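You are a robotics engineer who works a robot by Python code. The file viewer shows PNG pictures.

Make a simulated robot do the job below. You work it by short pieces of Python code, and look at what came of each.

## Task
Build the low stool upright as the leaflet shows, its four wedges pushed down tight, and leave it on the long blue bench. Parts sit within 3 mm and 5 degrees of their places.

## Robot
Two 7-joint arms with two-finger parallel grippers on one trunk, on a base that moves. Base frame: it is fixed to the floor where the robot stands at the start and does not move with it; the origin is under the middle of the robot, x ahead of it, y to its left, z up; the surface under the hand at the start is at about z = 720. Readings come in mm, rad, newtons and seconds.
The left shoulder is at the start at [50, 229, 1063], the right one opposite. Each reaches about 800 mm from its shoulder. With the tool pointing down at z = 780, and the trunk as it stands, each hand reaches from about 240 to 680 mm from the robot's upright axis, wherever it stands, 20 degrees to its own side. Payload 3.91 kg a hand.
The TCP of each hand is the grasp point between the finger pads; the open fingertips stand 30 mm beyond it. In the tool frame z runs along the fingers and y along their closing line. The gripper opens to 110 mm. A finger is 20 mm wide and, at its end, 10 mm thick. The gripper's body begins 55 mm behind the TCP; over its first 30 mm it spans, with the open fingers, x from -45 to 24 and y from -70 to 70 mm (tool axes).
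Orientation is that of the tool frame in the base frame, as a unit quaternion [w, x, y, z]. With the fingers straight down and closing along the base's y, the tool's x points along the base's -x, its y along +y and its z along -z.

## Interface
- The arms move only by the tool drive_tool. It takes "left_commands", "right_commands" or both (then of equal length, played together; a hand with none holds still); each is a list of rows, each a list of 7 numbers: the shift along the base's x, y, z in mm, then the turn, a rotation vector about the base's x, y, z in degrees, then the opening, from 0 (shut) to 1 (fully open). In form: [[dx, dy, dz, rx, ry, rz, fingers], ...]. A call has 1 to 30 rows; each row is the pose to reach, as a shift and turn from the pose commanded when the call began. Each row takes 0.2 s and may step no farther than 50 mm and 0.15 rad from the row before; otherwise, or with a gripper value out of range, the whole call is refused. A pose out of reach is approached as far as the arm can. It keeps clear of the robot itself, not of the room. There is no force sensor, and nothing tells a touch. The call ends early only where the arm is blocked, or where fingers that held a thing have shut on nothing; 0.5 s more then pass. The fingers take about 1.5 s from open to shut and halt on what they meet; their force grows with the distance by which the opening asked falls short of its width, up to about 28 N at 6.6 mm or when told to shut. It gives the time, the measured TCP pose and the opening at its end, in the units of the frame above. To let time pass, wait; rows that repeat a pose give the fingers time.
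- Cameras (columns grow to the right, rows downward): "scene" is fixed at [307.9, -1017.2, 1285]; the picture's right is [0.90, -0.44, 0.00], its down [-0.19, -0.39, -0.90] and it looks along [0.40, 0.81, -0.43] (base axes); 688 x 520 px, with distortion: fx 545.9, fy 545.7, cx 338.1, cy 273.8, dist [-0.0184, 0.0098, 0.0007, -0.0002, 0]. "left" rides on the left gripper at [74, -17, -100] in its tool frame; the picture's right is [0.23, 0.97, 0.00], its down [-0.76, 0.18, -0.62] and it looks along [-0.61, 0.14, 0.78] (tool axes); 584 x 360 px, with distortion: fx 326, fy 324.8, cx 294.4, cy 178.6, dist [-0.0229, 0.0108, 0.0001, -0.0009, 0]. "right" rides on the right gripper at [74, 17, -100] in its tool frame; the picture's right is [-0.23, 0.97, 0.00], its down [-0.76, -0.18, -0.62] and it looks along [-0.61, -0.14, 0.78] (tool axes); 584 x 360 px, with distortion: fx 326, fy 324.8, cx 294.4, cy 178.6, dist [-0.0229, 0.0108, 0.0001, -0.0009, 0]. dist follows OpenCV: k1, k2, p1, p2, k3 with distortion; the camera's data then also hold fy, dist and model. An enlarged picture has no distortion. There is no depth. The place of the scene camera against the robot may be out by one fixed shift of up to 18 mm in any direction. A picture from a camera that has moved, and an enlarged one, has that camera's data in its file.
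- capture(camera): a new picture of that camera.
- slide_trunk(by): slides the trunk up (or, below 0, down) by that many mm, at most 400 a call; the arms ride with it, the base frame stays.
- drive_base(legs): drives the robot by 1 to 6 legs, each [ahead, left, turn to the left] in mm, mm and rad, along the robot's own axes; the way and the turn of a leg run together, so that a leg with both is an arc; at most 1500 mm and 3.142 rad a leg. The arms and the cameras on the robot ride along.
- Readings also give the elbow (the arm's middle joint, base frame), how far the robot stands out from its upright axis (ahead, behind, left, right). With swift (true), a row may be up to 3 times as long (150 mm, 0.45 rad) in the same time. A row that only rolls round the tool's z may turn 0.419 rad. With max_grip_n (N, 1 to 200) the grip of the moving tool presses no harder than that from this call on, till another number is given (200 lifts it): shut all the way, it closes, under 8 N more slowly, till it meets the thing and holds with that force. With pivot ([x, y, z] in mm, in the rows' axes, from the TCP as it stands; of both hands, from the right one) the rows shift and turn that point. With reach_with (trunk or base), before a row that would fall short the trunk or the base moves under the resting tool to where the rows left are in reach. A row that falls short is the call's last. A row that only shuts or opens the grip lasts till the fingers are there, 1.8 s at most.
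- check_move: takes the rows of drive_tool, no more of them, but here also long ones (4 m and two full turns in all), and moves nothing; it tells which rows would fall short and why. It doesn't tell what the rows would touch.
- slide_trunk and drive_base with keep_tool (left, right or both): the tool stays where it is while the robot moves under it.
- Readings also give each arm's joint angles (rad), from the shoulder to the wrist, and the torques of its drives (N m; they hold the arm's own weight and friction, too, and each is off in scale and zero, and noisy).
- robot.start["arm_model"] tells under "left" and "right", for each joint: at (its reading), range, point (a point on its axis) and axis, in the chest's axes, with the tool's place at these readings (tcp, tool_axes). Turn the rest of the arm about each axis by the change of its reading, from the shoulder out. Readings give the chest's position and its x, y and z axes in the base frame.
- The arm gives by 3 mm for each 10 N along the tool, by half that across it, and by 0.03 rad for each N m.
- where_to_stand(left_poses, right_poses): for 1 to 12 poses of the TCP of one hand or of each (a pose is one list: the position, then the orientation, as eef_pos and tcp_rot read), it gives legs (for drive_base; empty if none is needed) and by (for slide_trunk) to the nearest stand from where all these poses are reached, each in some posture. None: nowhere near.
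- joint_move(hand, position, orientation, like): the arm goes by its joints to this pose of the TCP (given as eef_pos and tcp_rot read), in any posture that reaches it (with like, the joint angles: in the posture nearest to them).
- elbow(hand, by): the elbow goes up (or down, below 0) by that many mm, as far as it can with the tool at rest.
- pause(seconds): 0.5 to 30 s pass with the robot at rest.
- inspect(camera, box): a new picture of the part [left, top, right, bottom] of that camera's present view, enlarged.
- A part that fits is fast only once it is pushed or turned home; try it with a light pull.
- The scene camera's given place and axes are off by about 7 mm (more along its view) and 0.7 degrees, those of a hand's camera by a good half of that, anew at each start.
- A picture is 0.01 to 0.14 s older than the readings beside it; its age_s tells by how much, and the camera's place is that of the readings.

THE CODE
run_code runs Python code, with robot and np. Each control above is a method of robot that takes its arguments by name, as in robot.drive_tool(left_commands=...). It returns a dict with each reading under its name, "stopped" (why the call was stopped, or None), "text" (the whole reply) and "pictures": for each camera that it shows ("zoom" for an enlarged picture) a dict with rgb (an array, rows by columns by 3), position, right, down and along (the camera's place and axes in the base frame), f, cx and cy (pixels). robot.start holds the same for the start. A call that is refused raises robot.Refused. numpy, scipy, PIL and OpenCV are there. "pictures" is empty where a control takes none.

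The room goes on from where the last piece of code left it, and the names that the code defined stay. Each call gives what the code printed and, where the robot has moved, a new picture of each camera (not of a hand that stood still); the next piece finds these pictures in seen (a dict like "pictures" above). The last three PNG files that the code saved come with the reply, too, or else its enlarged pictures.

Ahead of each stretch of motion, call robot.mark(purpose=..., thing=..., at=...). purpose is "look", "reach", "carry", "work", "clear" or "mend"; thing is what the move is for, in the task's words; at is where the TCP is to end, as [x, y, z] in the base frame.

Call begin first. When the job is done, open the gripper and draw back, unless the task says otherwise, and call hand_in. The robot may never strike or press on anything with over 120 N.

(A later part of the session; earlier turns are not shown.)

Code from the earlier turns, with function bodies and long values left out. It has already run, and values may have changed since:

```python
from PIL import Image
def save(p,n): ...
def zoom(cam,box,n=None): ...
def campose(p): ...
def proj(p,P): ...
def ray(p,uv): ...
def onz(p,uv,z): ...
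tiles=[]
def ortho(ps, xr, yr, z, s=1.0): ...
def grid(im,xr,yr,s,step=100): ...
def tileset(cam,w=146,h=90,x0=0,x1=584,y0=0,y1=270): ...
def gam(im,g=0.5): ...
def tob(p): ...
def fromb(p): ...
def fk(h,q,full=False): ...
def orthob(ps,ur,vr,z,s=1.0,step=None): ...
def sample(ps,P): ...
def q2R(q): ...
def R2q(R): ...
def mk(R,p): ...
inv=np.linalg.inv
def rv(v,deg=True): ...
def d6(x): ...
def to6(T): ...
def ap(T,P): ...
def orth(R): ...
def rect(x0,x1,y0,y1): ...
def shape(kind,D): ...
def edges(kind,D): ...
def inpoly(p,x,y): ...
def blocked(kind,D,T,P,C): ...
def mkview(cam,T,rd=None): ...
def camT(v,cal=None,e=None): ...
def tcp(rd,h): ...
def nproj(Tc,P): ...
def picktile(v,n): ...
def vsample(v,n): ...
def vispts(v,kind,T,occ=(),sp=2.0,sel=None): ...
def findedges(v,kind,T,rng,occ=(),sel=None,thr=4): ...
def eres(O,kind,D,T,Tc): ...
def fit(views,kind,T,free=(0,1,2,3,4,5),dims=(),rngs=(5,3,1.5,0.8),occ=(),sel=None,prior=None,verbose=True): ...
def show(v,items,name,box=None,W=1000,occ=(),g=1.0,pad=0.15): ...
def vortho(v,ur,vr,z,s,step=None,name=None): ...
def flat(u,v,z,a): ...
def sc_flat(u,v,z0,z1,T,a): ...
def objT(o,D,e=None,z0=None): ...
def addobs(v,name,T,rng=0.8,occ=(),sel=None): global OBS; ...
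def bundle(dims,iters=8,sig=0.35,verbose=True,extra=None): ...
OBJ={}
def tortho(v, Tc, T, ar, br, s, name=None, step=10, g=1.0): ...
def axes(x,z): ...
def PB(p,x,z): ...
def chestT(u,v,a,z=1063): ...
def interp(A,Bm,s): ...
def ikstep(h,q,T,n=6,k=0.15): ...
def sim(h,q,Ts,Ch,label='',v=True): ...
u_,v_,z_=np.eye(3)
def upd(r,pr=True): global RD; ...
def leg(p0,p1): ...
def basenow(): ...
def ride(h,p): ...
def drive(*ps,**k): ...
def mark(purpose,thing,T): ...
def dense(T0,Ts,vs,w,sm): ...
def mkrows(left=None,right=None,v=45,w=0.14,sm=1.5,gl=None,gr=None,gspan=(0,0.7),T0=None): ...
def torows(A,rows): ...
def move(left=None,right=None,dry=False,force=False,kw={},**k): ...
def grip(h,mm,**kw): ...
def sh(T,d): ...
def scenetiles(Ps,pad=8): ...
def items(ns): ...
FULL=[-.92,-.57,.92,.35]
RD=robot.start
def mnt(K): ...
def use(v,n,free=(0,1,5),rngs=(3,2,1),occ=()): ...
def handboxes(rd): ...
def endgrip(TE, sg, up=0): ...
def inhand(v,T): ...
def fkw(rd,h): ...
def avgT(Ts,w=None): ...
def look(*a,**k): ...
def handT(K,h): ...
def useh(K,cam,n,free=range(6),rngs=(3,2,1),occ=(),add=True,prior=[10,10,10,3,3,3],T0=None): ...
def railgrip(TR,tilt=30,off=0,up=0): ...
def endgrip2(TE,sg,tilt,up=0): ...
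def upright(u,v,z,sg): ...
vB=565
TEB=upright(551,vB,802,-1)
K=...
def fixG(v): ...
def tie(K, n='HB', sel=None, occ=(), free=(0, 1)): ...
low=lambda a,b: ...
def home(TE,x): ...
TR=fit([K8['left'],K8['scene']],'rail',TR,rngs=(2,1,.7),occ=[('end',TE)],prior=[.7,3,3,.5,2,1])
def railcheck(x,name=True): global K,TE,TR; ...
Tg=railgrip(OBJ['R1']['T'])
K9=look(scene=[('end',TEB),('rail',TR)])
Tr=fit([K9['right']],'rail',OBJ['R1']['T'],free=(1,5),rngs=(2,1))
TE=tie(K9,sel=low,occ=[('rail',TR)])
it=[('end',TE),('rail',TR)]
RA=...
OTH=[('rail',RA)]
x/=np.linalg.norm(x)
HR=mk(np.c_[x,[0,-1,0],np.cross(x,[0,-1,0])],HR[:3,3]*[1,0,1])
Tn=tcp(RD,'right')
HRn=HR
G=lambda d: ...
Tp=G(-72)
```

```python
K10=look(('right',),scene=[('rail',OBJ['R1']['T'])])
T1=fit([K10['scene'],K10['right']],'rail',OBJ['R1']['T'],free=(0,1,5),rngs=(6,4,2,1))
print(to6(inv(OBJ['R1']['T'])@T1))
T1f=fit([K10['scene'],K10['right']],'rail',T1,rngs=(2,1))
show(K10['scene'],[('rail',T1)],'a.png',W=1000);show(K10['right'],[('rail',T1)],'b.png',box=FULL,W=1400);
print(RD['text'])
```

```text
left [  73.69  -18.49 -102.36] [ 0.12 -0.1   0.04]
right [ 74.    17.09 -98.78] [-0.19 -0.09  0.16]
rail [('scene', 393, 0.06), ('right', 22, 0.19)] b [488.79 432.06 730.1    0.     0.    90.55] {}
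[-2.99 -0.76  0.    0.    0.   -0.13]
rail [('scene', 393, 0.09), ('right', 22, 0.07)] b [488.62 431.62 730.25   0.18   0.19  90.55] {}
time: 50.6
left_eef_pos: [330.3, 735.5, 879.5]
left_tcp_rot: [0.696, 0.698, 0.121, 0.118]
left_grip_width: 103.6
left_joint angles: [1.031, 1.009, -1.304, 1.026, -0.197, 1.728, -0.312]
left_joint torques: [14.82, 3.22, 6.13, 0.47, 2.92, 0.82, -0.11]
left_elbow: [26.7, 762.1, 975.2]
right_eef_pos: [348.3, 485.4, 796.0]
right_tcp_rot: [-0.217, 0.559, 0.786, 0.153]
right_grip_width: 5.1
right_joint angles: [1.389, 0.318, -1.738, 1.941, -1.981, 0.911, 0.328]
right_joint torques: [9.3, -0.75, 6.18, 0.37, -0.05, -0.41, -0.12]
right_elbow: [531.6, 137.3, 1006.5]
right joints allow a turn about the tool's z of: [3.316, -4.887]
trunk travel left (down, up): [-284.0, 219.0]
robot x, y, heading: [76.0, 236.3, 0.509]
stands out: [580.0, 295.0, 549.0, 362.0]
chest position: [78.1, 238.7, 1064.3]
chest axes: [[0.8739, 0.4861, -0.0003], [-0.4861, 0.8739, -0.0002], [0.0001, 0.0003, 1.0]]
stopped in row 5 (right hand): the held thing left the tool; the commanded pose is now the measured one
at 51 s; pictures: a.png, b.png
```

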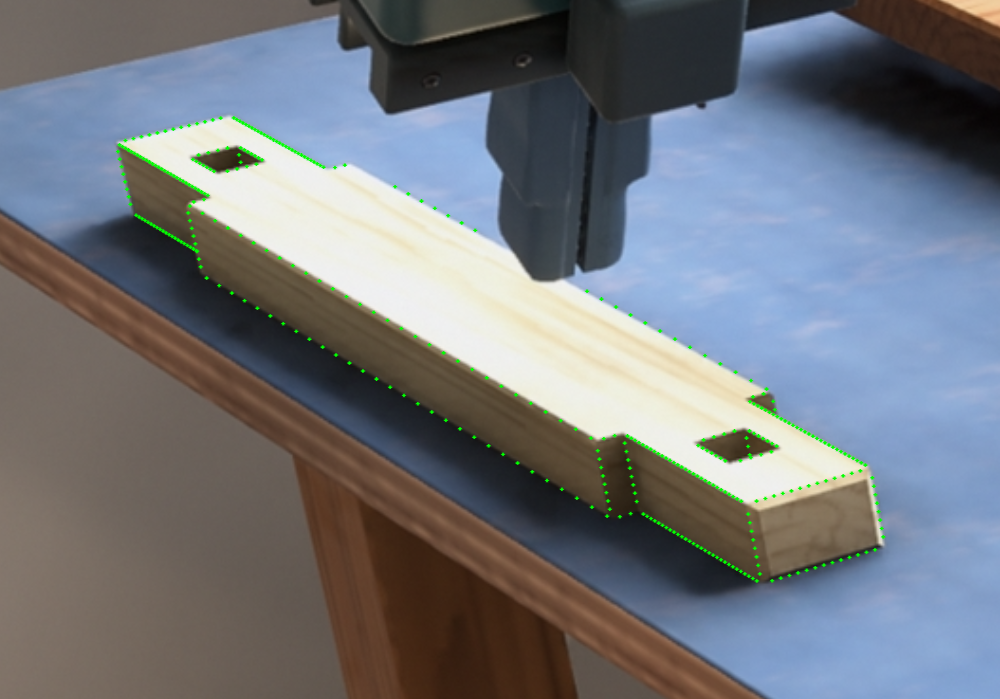

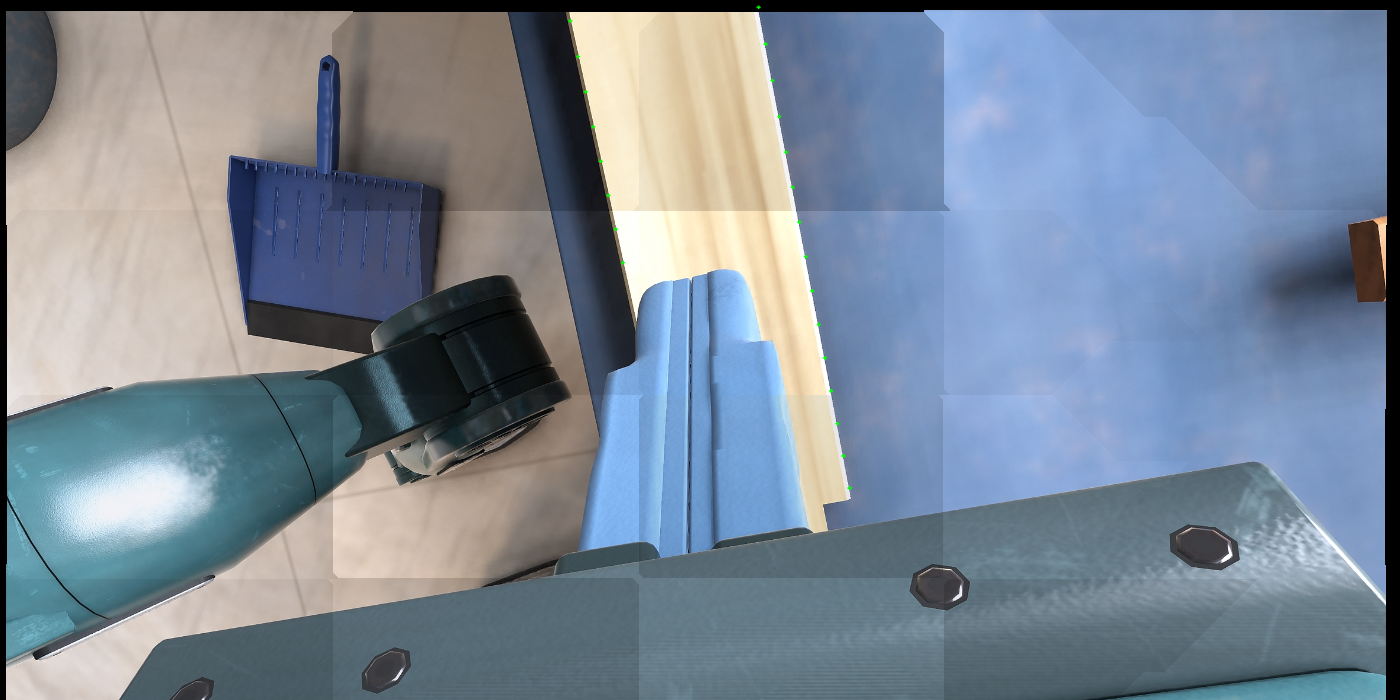

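```python
OBJ['R1b']=dict(kind='rail',T=T1,free=(0,1,5),on='flat')
Tg=railgrip(T1,up=0.5)
mark('mend','second rail',Tg)
move(right=[sh(Tg,[0,0,36]),Tg],v=[17,15],gr=68,gspan=(0,0.15))
K9=look(('right',))
Tr=fit([K9['right']],'rail',T1,free=(1,5),rngs=(2,1))
HR=inhand(K9['right'],Tr);print(HR.round(3))
x=HR[:3,0].copy();x[1]=0;x/=np.linalg.norm(x);HR=mk(np.c_[x,[0,-1,0],np.cross(x,[0,-1,0])],HR[:3,3]*[1,0,1])
grip('right',0)
Tn=tcp(RD,'right');HRn=HR
move(right=[sh(Tn,[0,0,24])],v=[9])
show(K9['right'],[('rail',Tr)],'b.png',box=FULL,W=800);
```

```text
9 rows; every row is in reach
t 52.8 stopped None base [148.79 198.68] 10.2 chest z 1064.3 out [580.0, 295.0, 549.0, 295.0]
  left [550.79 588.76 880.6 ] x [1.0, 0.009, -0.009] z [0.009, -1.0, -0.013] w 103.6 q [ 59.  58. -75.  59. -12.  99. -18.] tq [15.27, 3.11, 6.51, 0.72, 2.97, 0.91, -0.13] elb [274. 711. 978.]
  right [488.83 417.71 754.7 ] x [-0.011, 0.866, 0.5] z [-0.007, 0.5, -0.866] w 67.4 q [  75.    4. -101.   94. -114.   50.   16.] tq [9.62, -0.56, 6.01, 1.48, -0.14, -0.5, -0.01] elb [535.  34. 980.]
left [  76.16  -18.82 -100.87] [ 0.02 -0.22  0.06]
right [ 74.13  16.17 -98.88] [-0.04  0.01  0.15]
rail [('right', 24, 0.18)] b [489.   432.06 730.1    0.     0.    90.13] {}
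[[ 0.87  0.01  0.5  -0.34]
 [ 0.01 -1.   -0.    0.83]
 [ 0.5   0.01 -0.87 28.47]
 [ 0.    0.    0.    1.  ]]
t 54.0 stopped None base [148.79 198.68] 10.2 chest z 1064.3 out [580.0, 295.0, 549.0, 295.0]
  left [550.76 588.66 880.6 ] x [1.0, 0.009, -0.009] z [0.009, -1.0, -0.013] w 103.6 q [ 59.  58. -75.  59. -12.  99. -18.] tq [15.41, 3.21, 6.53, 0.62, 2.96, 0.89, -0.1] elb [274. 711. 978.]
  right [489.36 417.74 754.5 ] x [-0.01, 0.865, 0.502] z [-0.005, 0.502, -0.865] w 43.6 q [  75.    4. -101.   94. -114.   50.   16.] tq [9.86, -0.9, 5.78, 0.88, -0.13, -0.43, -0.02] elb [535.  34. 980.]
5 rows; every row is in reach
t 55.5 stopped None base [148.79 198.68] 10.2 chest z 1064.3 out [580.0, 295.0, 549.0, 295.0]
  left [550.82 588.85 880.6 ] x [1.0, 0.009, -0.009] z [0.009, -1.0, -0.013] w 103.6 q [ 59.  58. -75.  59. -12.  99. -18.] tq [15.37, 3.33, 6.36, 0.66, 2.95, 0.86, -0.1] elb [274. 711. 978.]
  right [487.58 416.55 778.  ] x [-0.008, 0.866, 0.5] z [-0.008, 0.5, -0.866] w 43.6 q [  77.    5.  -99.   96. -112.   53.   16.] tq [10.32, -0.97, 6.66, 0.99, -0.11, -0.66, -0.14] elb [537.  33. 991.]
at 55 s; pictures: scene, right, b.png
```

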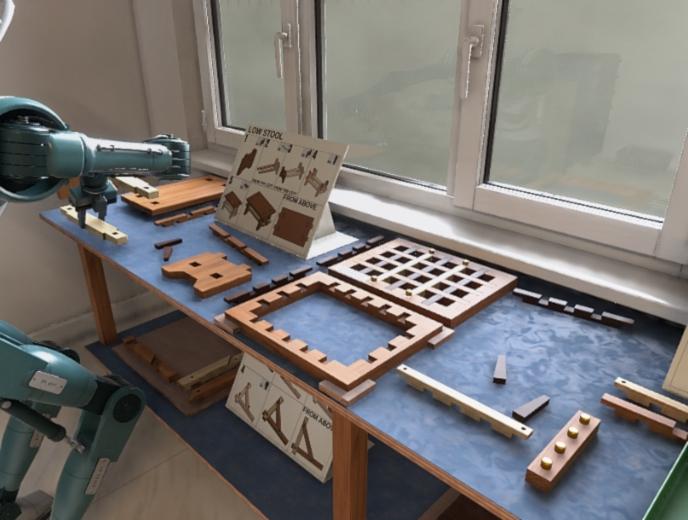

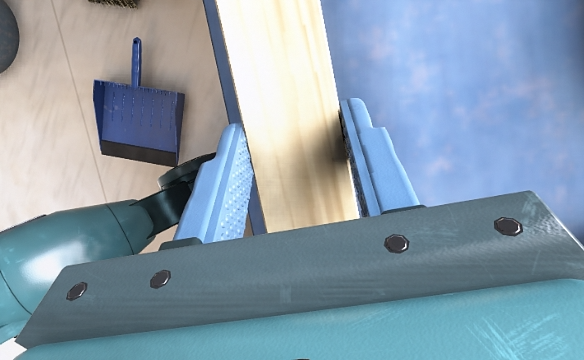

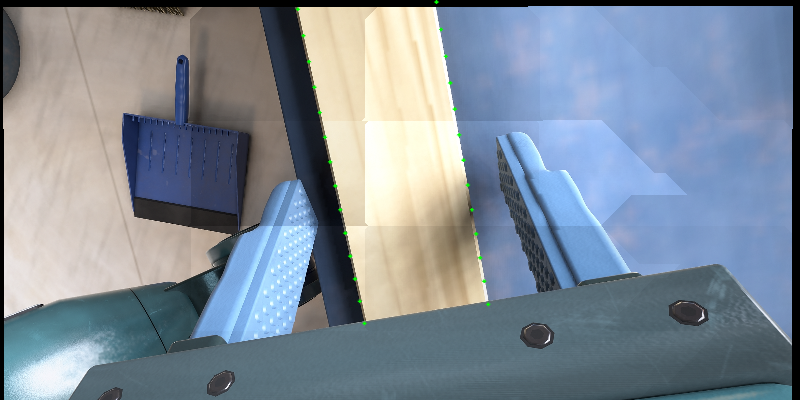

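```python
TE=handT(K9,'left')@OBJ['HB']['T']
Tp=G(-72)
mark('carry','second rail',G(0))
move(right=[sh(Tp,[-18,-12,-100]),sh(Tp,[-18,-12,-20]),sh(Tp,[0,-8,0]),Tp],v=[28,28,20,12],sm=2)
railcheck(45)
show(K['left'],[('end',TE),('rail',TR)],'a.png',box=[-.27,0.0,0.02,.27],W=700,g=.7);
```

```text
10 rows; every row is in reach
t 57.8 stopped None base [148.79 198.68] 10.2 chest z 1064.6 out [580.0, 295.0, 549.0, 360.0]
  left [550.79 588.76 880.5 ] x [1.0, 0.009, -0.009] z [0.009, -1.0, -0.013] w 103.6 q [ 59.  58. -75.  59. -12.  99. -18.] tq [15.66, 3.25, 6.38, 0.62, 2.97, 0.88, -0.13] elb [274. 711. 978.]
  right [509.74 351.28 887.2 ] x [-0.001, 0.857, 0.515] z [-0.009, 0.515, -0.857] w 43.6 q [ 89.  19. -91. 110. -98.  58.  13.] tq [10.06, 0.09, 6.91, -0.01, -0.17, -0.62, -0.04] elb [ 552.  -46. 1058.]
left [  76.25  -18.92 -100.83] [ 0.01 -0.2   0.05]
right [  73.54   15.32 -100.13] [-0.1   0.09  0.1 ]
in hand [ 0.07  0.07 -0.11  0.07 -0.03  0.02]
scene vs hand [-0.63 -0.55  0.    0.   -0.    0.  ]
rail [('left', 8, 0.01), ('scene', 309, 0.09)] b [507.61 361.45 864.62   1.45   0.05  90.13] {}
rail vs mortise [-75.39  -0.06   2.17   0.44   0.22  -0.13] tip [ 44.53  66.45 -20.39] end [-0.05 -0.92  3.31 -1.12  0.25  0.51]
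at 58 s; pictures: scene, right, b.png, a.png
```

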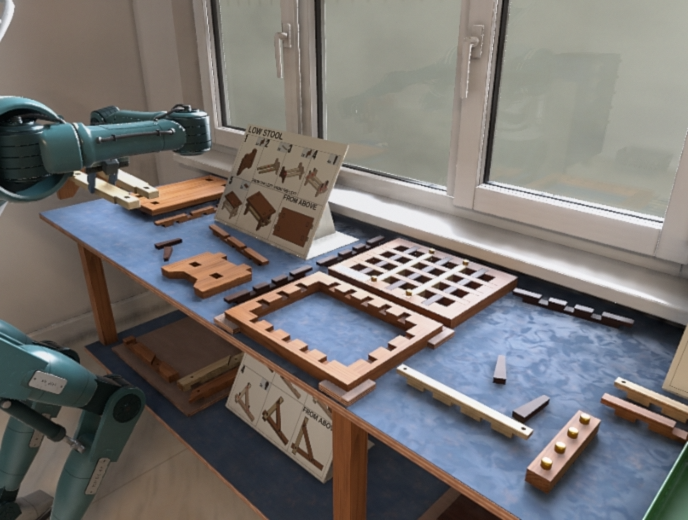

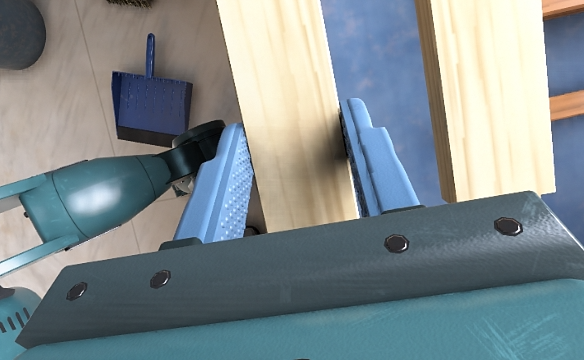

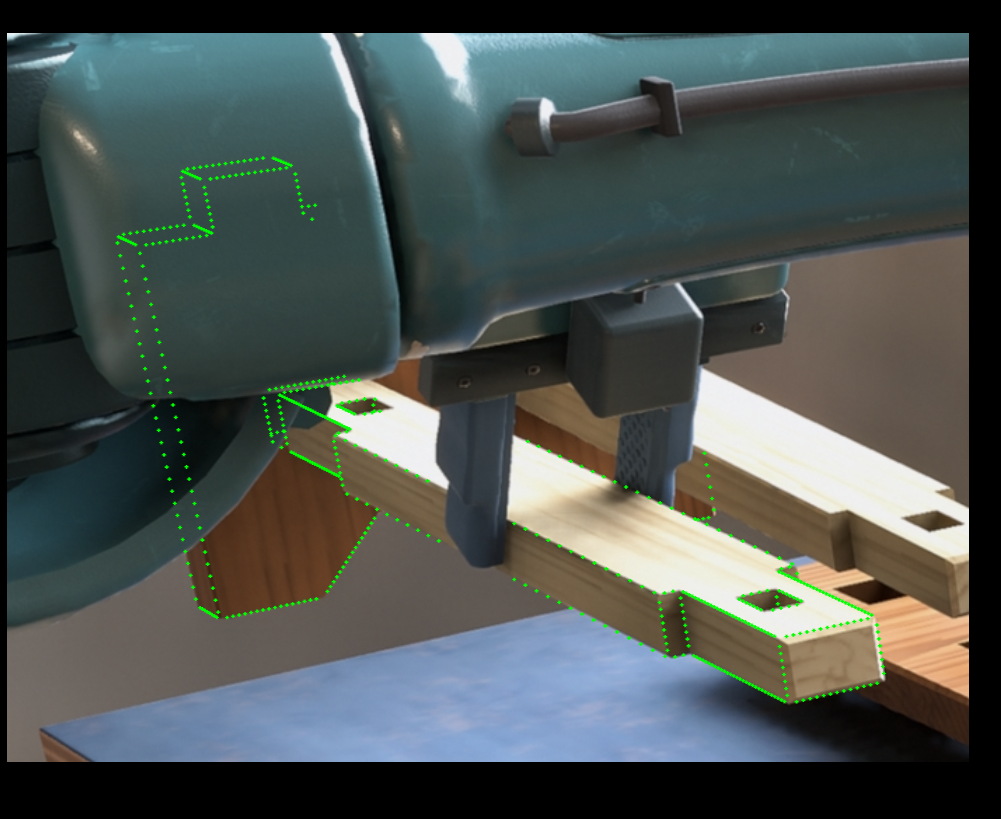

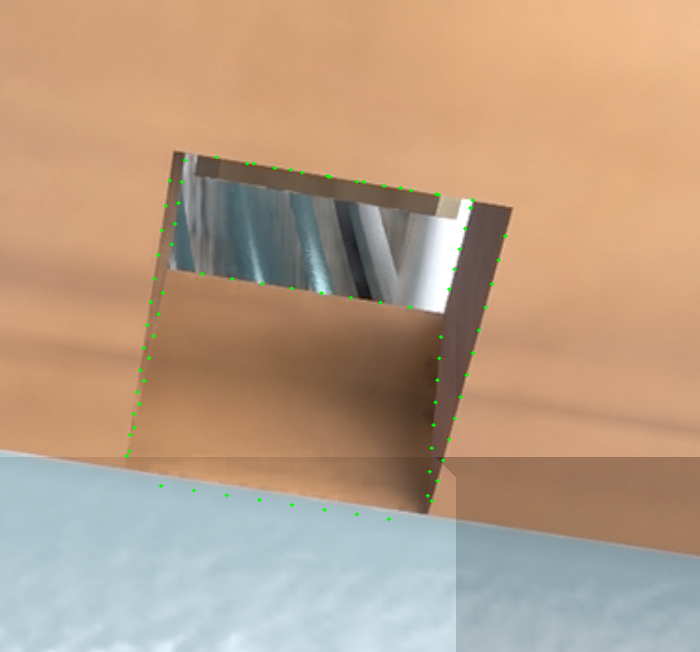

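```python
def pxray(v,box,W,px):
    s=W/max(box[2]-box[0],box[3]-box[1]);n=np.array(px,float)/s+box[:2];Tc=camT(v)
    return Tc[:3,3],np.c_[n,np.ones(len(n))]@Tc[:3,:3].T
def onplane(T,ax,val,C,d):
    c=ap(inv(T),C);d=d@T[:3,:3];return c+d*((val-c[ax])/d[:,ax])[:,None]
print(onplane(TE,0,60,*pxray(K['left'],[-.27,0,.02,.27],700,[[195,177],[458,219]])))
TR=fit([K['scene']],'rail',tcp(RD,'right')@HRn,rngs=(3,2,1,.7),occ=[('end',TE)]+OTH,prior=[.5,3,3,.5,2,1])
print('rail vs mortise',to6(inv(home(TE,45))@TR),'tip',ap(inv(TE)@TR,[185,0,0]))
TK=tcp(RD,'right')@HRn;print('kin',ap(inv(tcp(RD,'left')@OBJ['HB']['T'])@TK,[185,0,0]))
```

```text
[[ 60.    55.45 -19.72]
 [ 60.    75.83 -19.9 ]]
rail [('scene', 308, 0.09)] b [509.23 365.66 863.42   1.37  -0.13  90.21] {}
rail vs mortise [-71.21  -1.72   0.91   0.28   0.17  -0.05] tip [ 43.14  65.37 -16.21]
kin [ 41.77  63.76 -15.72]
at 58 s; pictures: none, as the robot has not moved
```

```python
HRn=inv(tcp(RD,'right'))@TR
mark('work','second rail',G(0))
move(right=[G(-68),G(-56)],v=[2.5,5],sm=1)
def railcheck(x):
    global K,TE,TR
    TR=tcp(RD,'right')@HRn
    K=look(('left','right'),scene=[('end',TEB),('rail',TR),OTH[0]])
    TE=tie(K,sel=low,occ=[('rail',TR)]+OTH)
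    TR=fit([K['left'],K['scene']],'rail',TR,rngs=(2,1,.7),occ=[('end',TE)]+OTH,prior=[.7,3,3,.5,2,1])
    print('rail vs mortise',to6(inv(home(TE,x))@TR),'tip',ap(inv(TE)@TR,[185,0,0]),'end',to6(inv(TEB)@TE))
    it=[('end',TE),('rail',TR)]
    show(K['left'],it,'a.png',box=[-.4,-.1,.2,.3],W=800,g=.7);show(K['scene'],it,'b.png',W=1000);
railcheck(45)
```

```text
5 rows; every row is in reach
t 59.2 stopped None base [148.79 198.68] 10.2 chest z 1064.6 out [580.0, 295.0, 549.0, 344.0]
  left [550.79 588.76 880.6 ] x [1.0, 0.009, -0.009] z [0.009, -1.0, -0.013] w 103.6 q [ 59.  58. -75.  59. -12.  99. -18.] tq [15.27, 3.3, 6.44, 0.5, 2.96, 0.84, -0.1] elb [274. 711. 978.]
  right [506.89 366.97 887.4 ] x [-0.003, 0.855, 0.519] z [-0.002, 0.519, -0.855] w 43.6 q [ 89.  16. -91. 108. -99.  58.  14.] tq [10.29, -0.17, 7.26, -0.43, -0.03, -0.61, -0.08] elb [ 550.  -26. 1056.]
left [  76.25  -18.92 -100.83] [ 0.01 -0.21  0.06]
right [ 72.76  17.58 -99.96] [-0.06  0.01 -0.  ]
in hand [ 0.05  0.06 -0.08  0.05 -0.02  0.01]
scene vs hand [-0.46 -0.49  0.    0.   -0.   -0.  ]
rail [('left', 22, 0.04), ('scene', 275, 0.12)] b [507.33 381.36 862.63   1.34  -0.64  90.12] {}
rail vs mortise [-55.5   -0.02  -0.28  -0.06  -0.12  -0.14] tip [44.52 65.12 -0.5 ] end [ 0.1  -0.78  3.32 -1.14  0.27  0.5 ]
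at 59 s; pictures: scene, right, a.png, b.png
```

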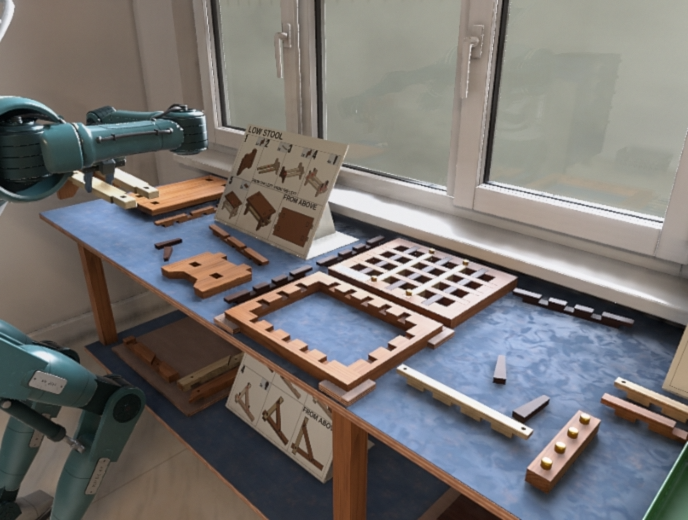

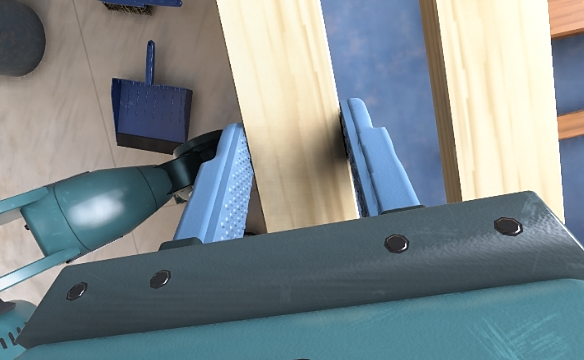

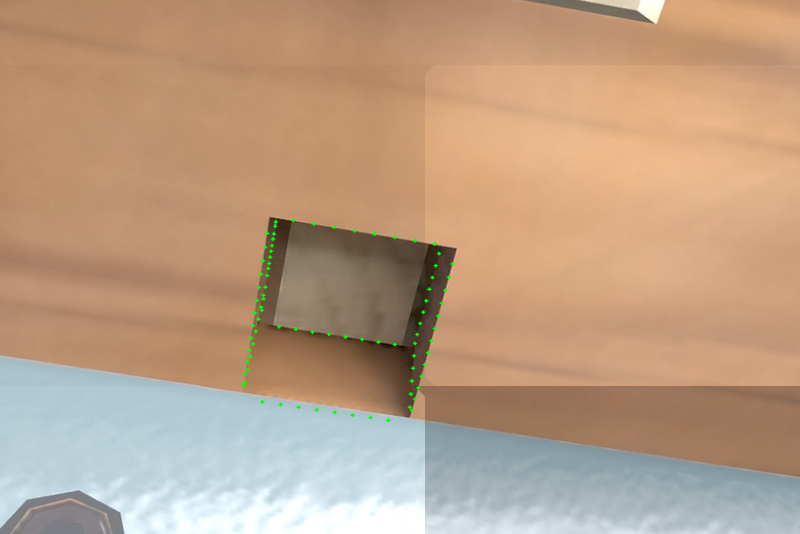

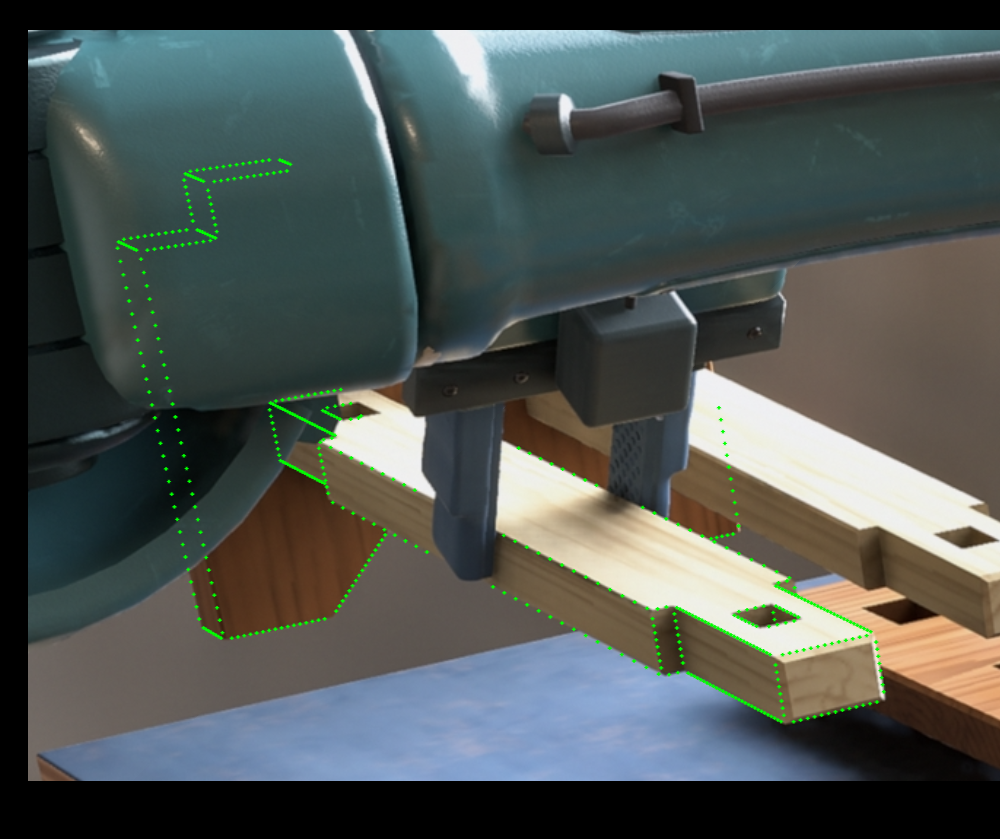

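```python
HRn=inv(tcp(RD,'right'))@TR
move(right=[G(-8),G(1.5)],v=[12,4],sm=1)
railcheck(45)
RA=fit([K['left'],K['scene']],'rail',home(TE,-45)@d6([-0.39,-0.36,-3.9,-0.07,-1.69,-0.15]),rngs=(3,2,1,.7),occ=[('end',TE),('rail',TR)],prior=[.5,3,3,.5,2,1])
print('A',to6(inv(home(TE,-45))@RA),ap(inv(TE)@RA,[-185,0,0]),'B',ap(inv(TE)@TR,[-185,0,0]))
it=[('end',TE),('rail',TR),('rail',RA)]
show(K['scene'],it,'b.png',W=1200);show(K['left'],it,'a.png',box=[-.5,-.57,.5,.3],W=800);
```

```text
8 rows; every row is in reach
t 61.0 stopped None base [148.79 198.68] 10.2 chest z 1064.6 out [580.0, 295.0, 550.0, 295.0]
  left [551.79 590.42 879.2 ] x [1.0, 0.008, -0.007] z [0.008, -1.0, -0.016] w 103.6 q [ 59.  58. -75.  58. -12.  99. -18.] tq [15.42, 2.3, 6.07, 1.03, 2.86, 0.79, -0.13] elb [274. 710. 977.]
  right [506.51 424.84 888.1 ] x [-0.003, 0.855, 0.518] z [-0.001, 0.518, -0.855] w 43.6 q [ 88.   5. -91.  97. -99.  59.  14.] tq [11.12, -0.5, 7.48, -0.71, -0.19, -0.89, -0.08] elb [ 551.   28. 1054.]
left [  74.38  -17.62 -100.03] [-0.05 -0.1   0.1 ]
right [  72.15   16.12 -101.73] [-0.17 -0.03  0.05]
in hand [ 0.23  0.02 -0.5   0.26  0.05  0.09]
scene vs hand [-0.21  0.35  0.   -0.    0.   -0.  ]
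rail [('left', 24, 0.04), ('scene', 225, 0.09)] b [507.43 439.16 864.21   1.16  -0.71  90.19] {}
rail vs mortise [ 1.13 -0.6  -0.23 -0.21 -0.17 -0.04] tip [44.27 65.31 56.13] end [ 0.26 -0.63  4.34 -1.02  0.23  0.5 ]
rail [('left', 34, 0.04), ('scene', 246, 0.07)] b [597.03 438.1  859.57   2.66  -1.81  90.02] {}
A [-0.37 -0.23 -4.06  0.04 -1.83 -0.18] [ -44.64   55.05 -315.27] B [  44.53   64.24 -313.87]
at 61 s; pictures: scene, right, b.png, a.png
```

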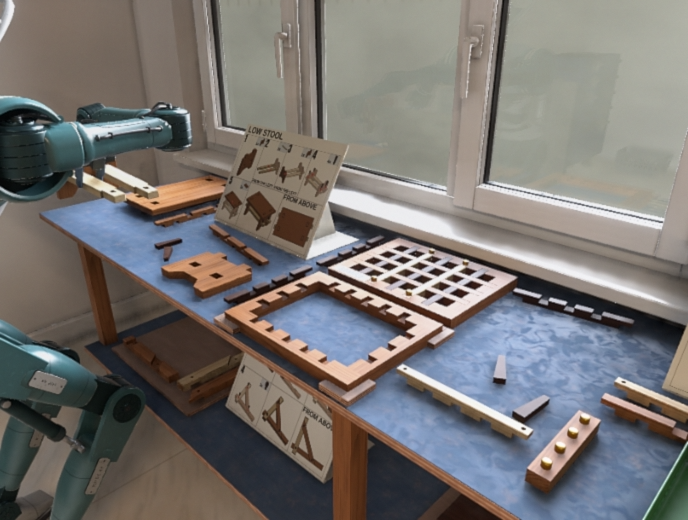

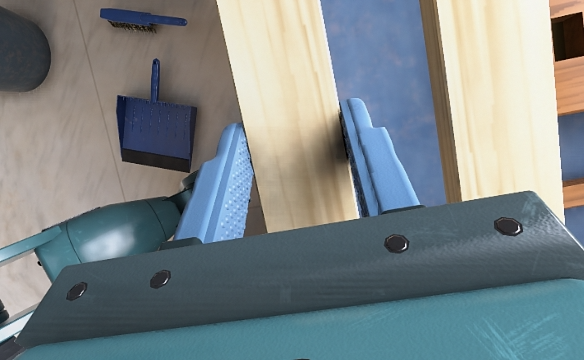

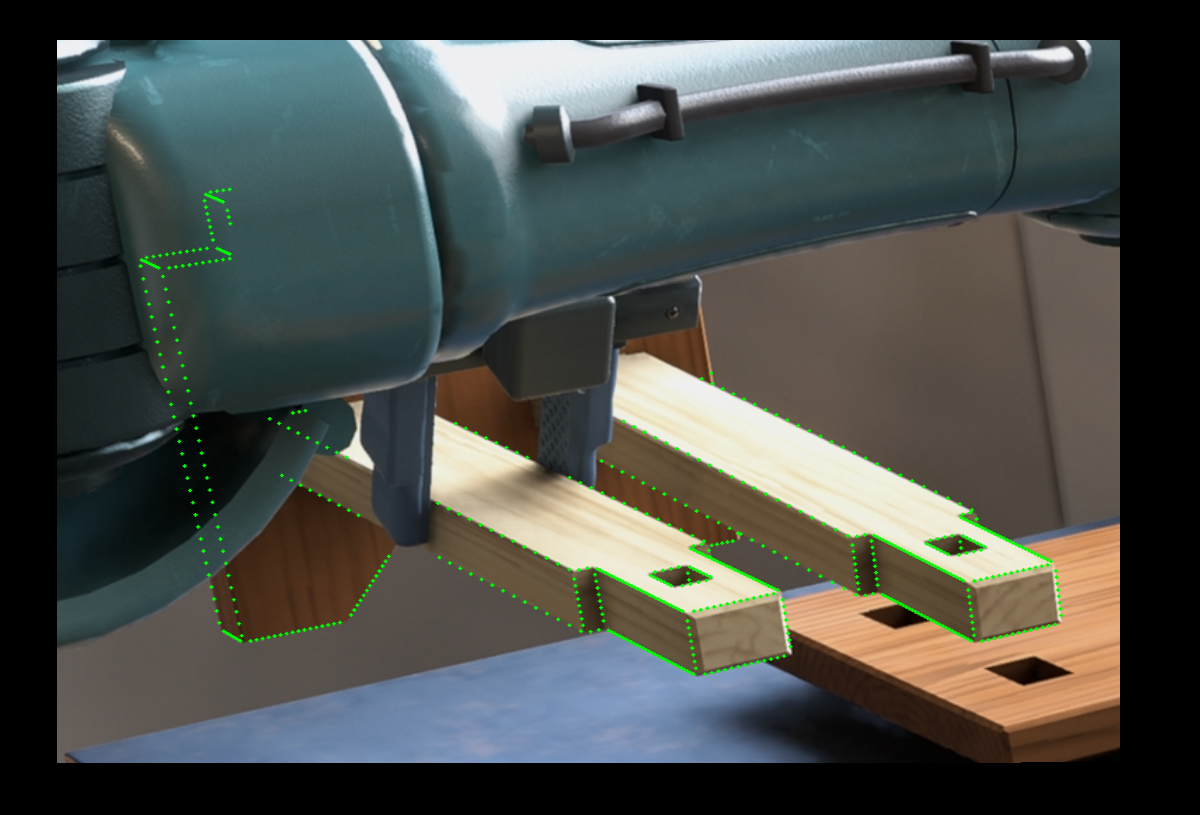

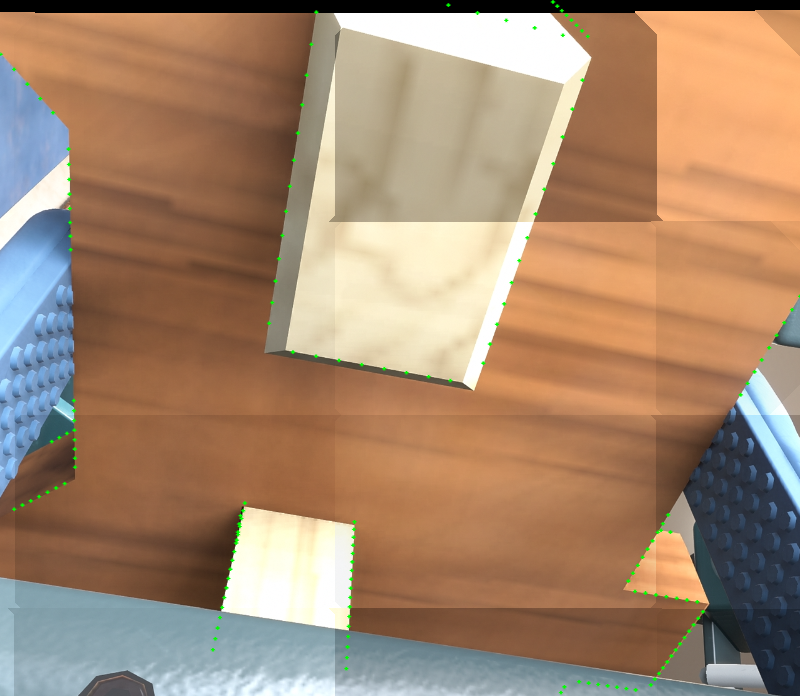

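```python
for st,yaw in[((122,203,-5),16),((115,203,-12),16)]:
    C2=chestT(*st);print(st)
    sim('left',RD['left_joint angles'],[PB([548,vB+22.5,880],u_,-v_),PB([548,vB+52,880],u_,-v_)],C2,'hold')
    gA=endgrip2(np.eye(4),-1,yaw)
    q=sim('right',RD['right_joint angles'],[PB([560,150,960],u_,-z_),sh(OBJ['EA']['T']@gA,[0,0,100]),OBJ['EA']['T']@gA,sh(OBJ['EA']['T']@gA,[0,0,100]),upright(548,vB-335,802,1)@gA,upright(548,vB-260,802,1)@gA],C2,'R')
vz=mkview('scene',tiles)
Image.fromarray(np.hstack([vortho(vz,(420,480),(250,400),720,5,10),vortho(K['right'],(420,480),(250,400),720,5,10)])).save('a.png')
vortho(K10['right'],(-300,500),(0,1000),0,1,100,'b.png');vortho(K['right'],(-500,500),(0,1100),0,1,100,'c.png');
```

```text
(122, 203, -5)
hold left [ 49.  78. -75.  66.  -1.  97. -26.] margin 16 j 6 err 0.0 travel 62 elbow [ 284.  719. 1012.]
hold left [ 49.  76. -74.  58.  -2. 104. -26.] margin 11 j 6 err 0.0 travel 19 elbow [ 291.  716. 1006.]
R right [106.  17. -94.  92. -75.  90.  69.] margin 25 j 6 err 0.0 travel 156 elbow [ 436. -124. 1144.]
R right [ 106.   33. -115.  100.  -88.   85.  149.] margin 23 j 7 err 0.0 travel 155 elbow [ 399. -207. 1127.]
R right [  89.   32. -113.   96. -101.   81.  151.] margin 21 j 7 err 0.0 travel 44 elbow [ 409. -203. 1053.]
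R right [  99.   35. -106.  100.  -93.   91.  149.] margin 21 j 7 err 0.0 travel 44 elbow [ 398. -216. 1099.]
R right [  66.   41.  -96.  109. -140.  -16.  115.] margin 18 j 4 err 0.0 travel 323 elbow [ 361. -236.  961.]
R right [  62.   28.  -92.  105. -120.   -8.   92.] margin 26 j 5 err 0.0 travel 77 elbow [ 389. -180.  930.]
(115, 203, -12)
hold left [ 42.  87. -77.  69.   6.  99. -33.] margin 16 j 6 err 0.0 travel 101 elbow [ 302.  713. 1040.]
hold left [ 41.  85. -76.  61.   6. 105. -33.] margin 10 j 6 err 0.0 travel 20 elbow [ 308.  710. 1033.]
R right [105.   6. -94.  82. -75.  90.  63.] margin 25 j 6 err 0.0 travel 144 elbow [ 406. -108. 1143.]
R right [ 105.   22. -115.   91.  -86.   84.  144.] margin 26 j 6 err 0.0 travel 154 elbow [ 376. -188. 1129.]
R right [  90.   21. -113.   86.  -98.   80.  146.] margin 26 j 7 err 0.0 travel 41 elbow [ 387. -184. 1054.]
R right [  99.   24. -107.   91.  -91.   90.  144.] margin 25 j 6 err 0.0 travel 41 elbow [ 376. -197. 1103.]
R right [  78.   29. -109.  101. -129.  -23.  111.] margin 26 j 4 err 0.0 travel 325 elbow [ 355. -219.  997.]
R right [  73.   18. -104.   97. -117.  -17.   98.] margin 36 j 5 err 0.0 travel 57 elbow [ 381. -167.  972.]
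at 61 s; pictures: a.png, b.png, c.png
```

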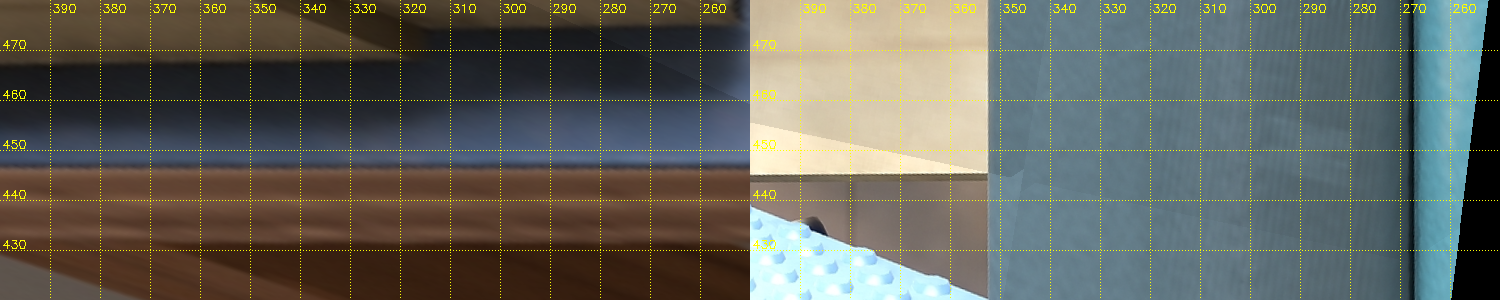

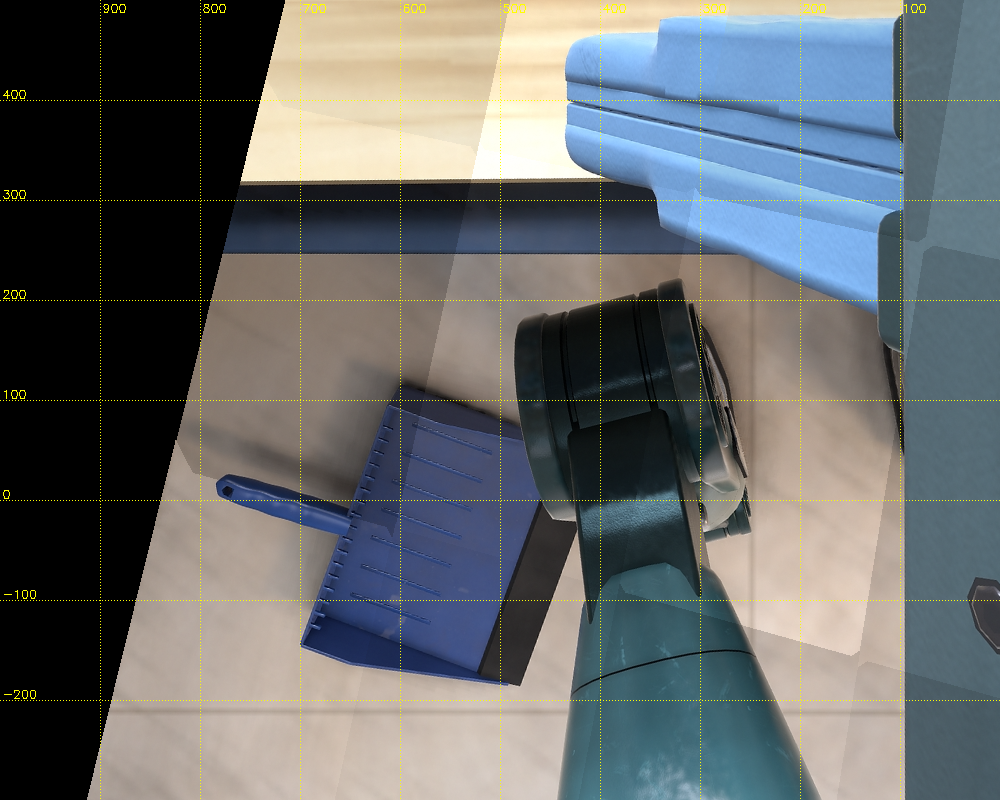

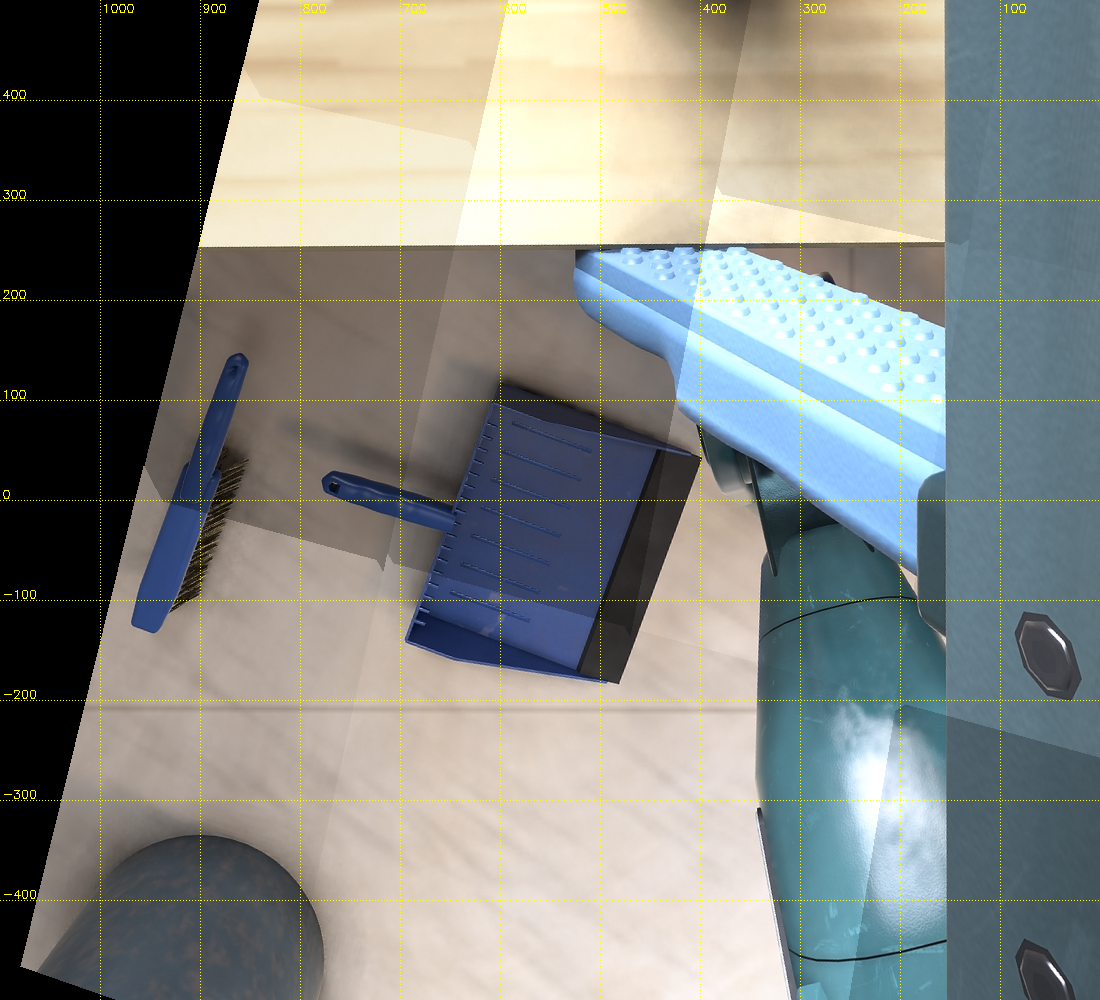

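```python
st=(138,195,-8)
gA=endgrip2(np.eye(4),-1,16);Tg=OBJ['EA']['T']@gA
Tpre=chestT(*basenow())@inv(chestT(*st))@sh(Tg,[0,0,95])
Tn=tcp(RD,'right')
mark('clear','second rail',sh(Tn,[0,0,45]))
grip('right',66)
mark('reach','second end of the stool',Tg)
move(right=[sh(Tn,[0,-5,48]),PB([570,220,945],u_,-z_),Tpre],v=[25,45,45],gr=110,gspan=(0.2,0.7))
drive(st,keep_tool='left')
K11=look(scene=[('end',TEB),('rail',TR),('rail',RA)])
T=use(K11['right'],'EA',free=range(6));use(K11['right'],'W2');use(K11['right'],'W1')
print('grip rel',to6(inhand(K11['right'],T)@gA))
show(K11['right'],items('EA W1 W2'),'a.png',box=FULL,W=1200);
```

```text
t 61.8 stopped None base [148.79 198.68] 10.2 chest z 1064.6 out [580.0, 295.0, 550.0, 295.0]
  left [551.71 589.29 878.5 ] x [1.0, 0.008, -0.006] z [0.008, -1.0, -0.024] w 103.6 q [ 59.  58. -75.  59. -12.  99. -18.] tq [16.25, 3.39, 6.93, 0.39, 3.88, 1.18, 0.0] elb [272. 710. 976.]
  right [506.77 425.28 888.1 ] x [-0.003, 0.855, 0.518] z [-0.001, 0.518, -0.855] w 66.5 q [ 88.   5. -91.  97. -98.  59.  13.] tq [9.63, 0.51, 6.29, -0.18, -0.13, -0.46, 0.0] elb [ 551.   28. 1054.]
25 rows; every row is in reach
t 67.3 stopped None base [148.79 198.68] 10.2 chest z 1066.4 out [580.0, 295.0, 550.0, 440.0]
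  left [551.71 589.29 878.5 ] x [1.0, 0.008, -0.006] z [0.008, -1.0, -0.024] w 103.6 q [ 59.  58. -75.  59. -12.  99. -18.] tq [16.49, 3.64, 6.86, 1.31, 3.81, 1.14, -0.01] elb [273. 707. 976.]
  right [626.69 118.1  849.8 ] x [0.3, -0.912, 0.281] z [0.088, -0.267, -0.96] w 108.3 q [ 100.   31. -109.  102.  -92.   89.  152.] tq [10.57, -0.81, 5.4, -0.87, -0.06, 0.08, -0.13] elb [ 534. -115. 1106.]
t 70.7 stopped None base [141.71 195.31] -8.3 chest z 1066.1 out [524.0, 295.0, 675.0, 439.0]
  left [552.67 587.47 879.2 ] x [1.0, 0.008, -0.006] z [0.008, -1.0, -0.024] w 103.6 q [ 42.  85. -74.  70.   2.  97. -31.] tq [8.75, 7.42, 6.67, -0.57, 3.48, 1.93, -0.06] elb [ 298.  715. 1038.]
  right [567.57 -30.87 850.4 ] x [0.0, -0.961, 0.277] z [-0.002, -0.277, -0.961] w 108.3 q [ 100.   31. -109.  102.  -92.   89.  151.] tq [10.36, -0.39, 5.35, -1.38, -0.12, 0.11, -0.07] elb [ 408. -221. 1107.]
left [ 73.78 -18.86 -99.75] [-0.04 -0.    0.11]
right [ 71.61  16.97 -97.56] [ 0.2  -0.08 -0.09]
right EA shift [-0.95 -0.48 -0.55 -0.17  0.12 -0.07]
right W2 shift [0. 0. 0. 0. 0. 0.]
right W1 shift [ 0.  0.  0.  0.  0. -0.]
grip rel [-29.39  -0.86  92.27  -0.15  -0.27   0.26]
at 71 s; pictures: scene, right, a.png
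```

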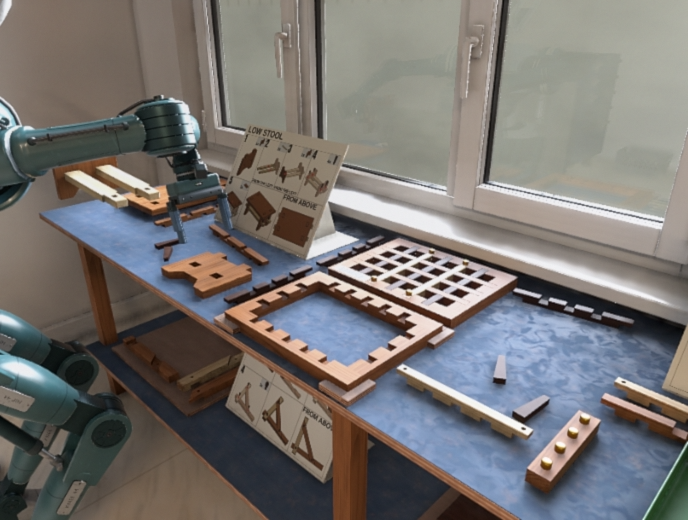

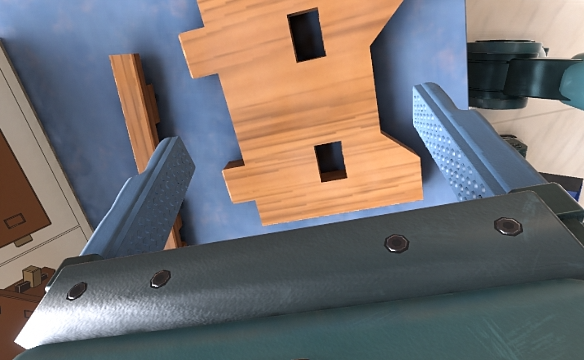

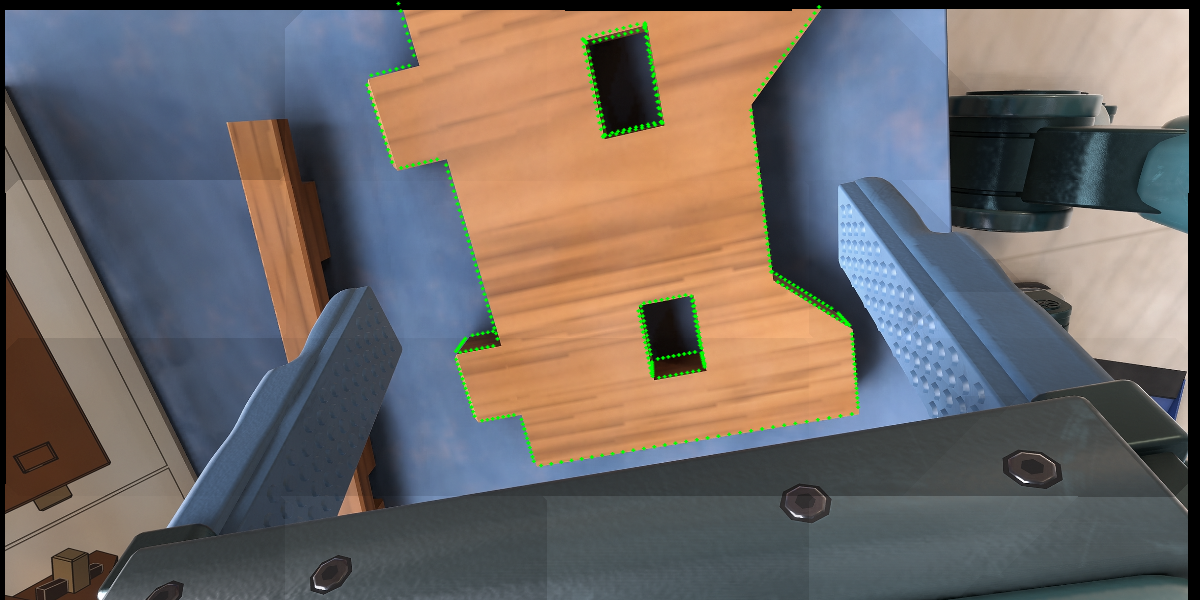

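```python
def halfcheck(K,views,occ=[]):
    global TE,RA,RB
    H=handT(K,'left')@OBJ['HB']['T']
    RA=home(H,-45)@d6([-0.3,0,-4,0,-1.8,0]);RB=home(H,45)@d6([-0.3,0,-4,0,-1.8,0])
    TE=tie(K,occ=[('rail',RA),('rail',RB)]+occ)
    RA=TE@inv(H)@RA;RB=TE@inv(H)@RB
    RA=fit([K[c] for c in views],'rail',RA,rngs=(3,2,1,.7),occ=[('end',TE),('rail',RB)]+occ,prior=[.3,3,3,.5,2,1])
    RB=fit([K[c] for c in views],'rail',RB,rngs=(3,2,1,.7),occ=[('end',TE),('rail',RA)]+occ,prior=[.3,3,3,.5,2,1])
    for R,x in((RA,-45),(RB,45)): print(to6(inv(home(TE,x))@R),ap(inv(TE)@R,[-185,0,0]))
halfcheck(K11,['left','scene'])
show(K11['scene'],[('end',TE),('rail',RA),('rail',RB)],'b.png',W=1200)
Tg=tcp(RD,'right')@inhand(K11['right'],T)@gA
move(right=[sh(Tg,[0,0,23])],v=30,gr=110)
K12=look(('right',))
T=use(K12['right'],'EA',free=range(6))
print('grip rel',to6(inhand(K12['right'],T)@gA))
```

```text
in hand [ 0.3   0.05 -0.46  0.25  0.01  0.12]
scene vs hand [-0.5  -0.14  0.   -0.   -0.   -0.  ]
rail [('left', 40, 0.06), ('scene', 243, 0.11)] b [597.7  435.22 857.83   3.25  -1.87  90.1 ] {}
rail [('left', 25, 0.1), ('scene', 275, 0.12)] b [507.86 434.93 858.43   3.32  -1.85  90.1 ] {}
[-0.3   0.06 -3.99  0.42 -1.81 -0.06] [ -44.73   55.17 -315.21]
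[-0.29 -0.09 -4.11  0.47 -1.84 -0.07] [  45.14   54.94 -315.19]
4 rows; every row is in reach
t 71.9 stopped None base [141.71 195.31] -8.3 chest z 1066.2 out [524.0, 295.0, 675.0, 430.0]
  left [552.87 587.72 878.8 ] x [1.0, 0.005, -0.006] z [0.005, -0.999, -0.041] w 103.6 q [ 42.  86. -74.  71.   1.  97. -31.] tq [9.01, 7.04, 6.66, -0.6, 3.4, 1.91, -0.02] elb [ 298.  714. 1036.]
  right [567.68 -29.32 774.8 ] x [0.0, -0.96, 0.281] z [-0.002, -0.281, -0.96] w 108.3 q [  92.   29. -112.   98.  -99.   83.  153.] tq [10.83, 0.18, 5.14, -0.74, -0.16, 0.03, -0.02] elb [ 418. -212. 1068.]
left [  74.61  -18.37 -101.97] [ 0.07 -0.11  0.13]
right [ 71.21  17.48 -99.28] [ 0.01 -0.04 -0.07]
right EA shift [-0.14 -0.75 -1.07  0.02 -0.   -0.05]
grip rel [-5.91 -0.43 21.36  0.01 -0.3   0.28]
at 72 s; pictures: scene, right, b.png
```

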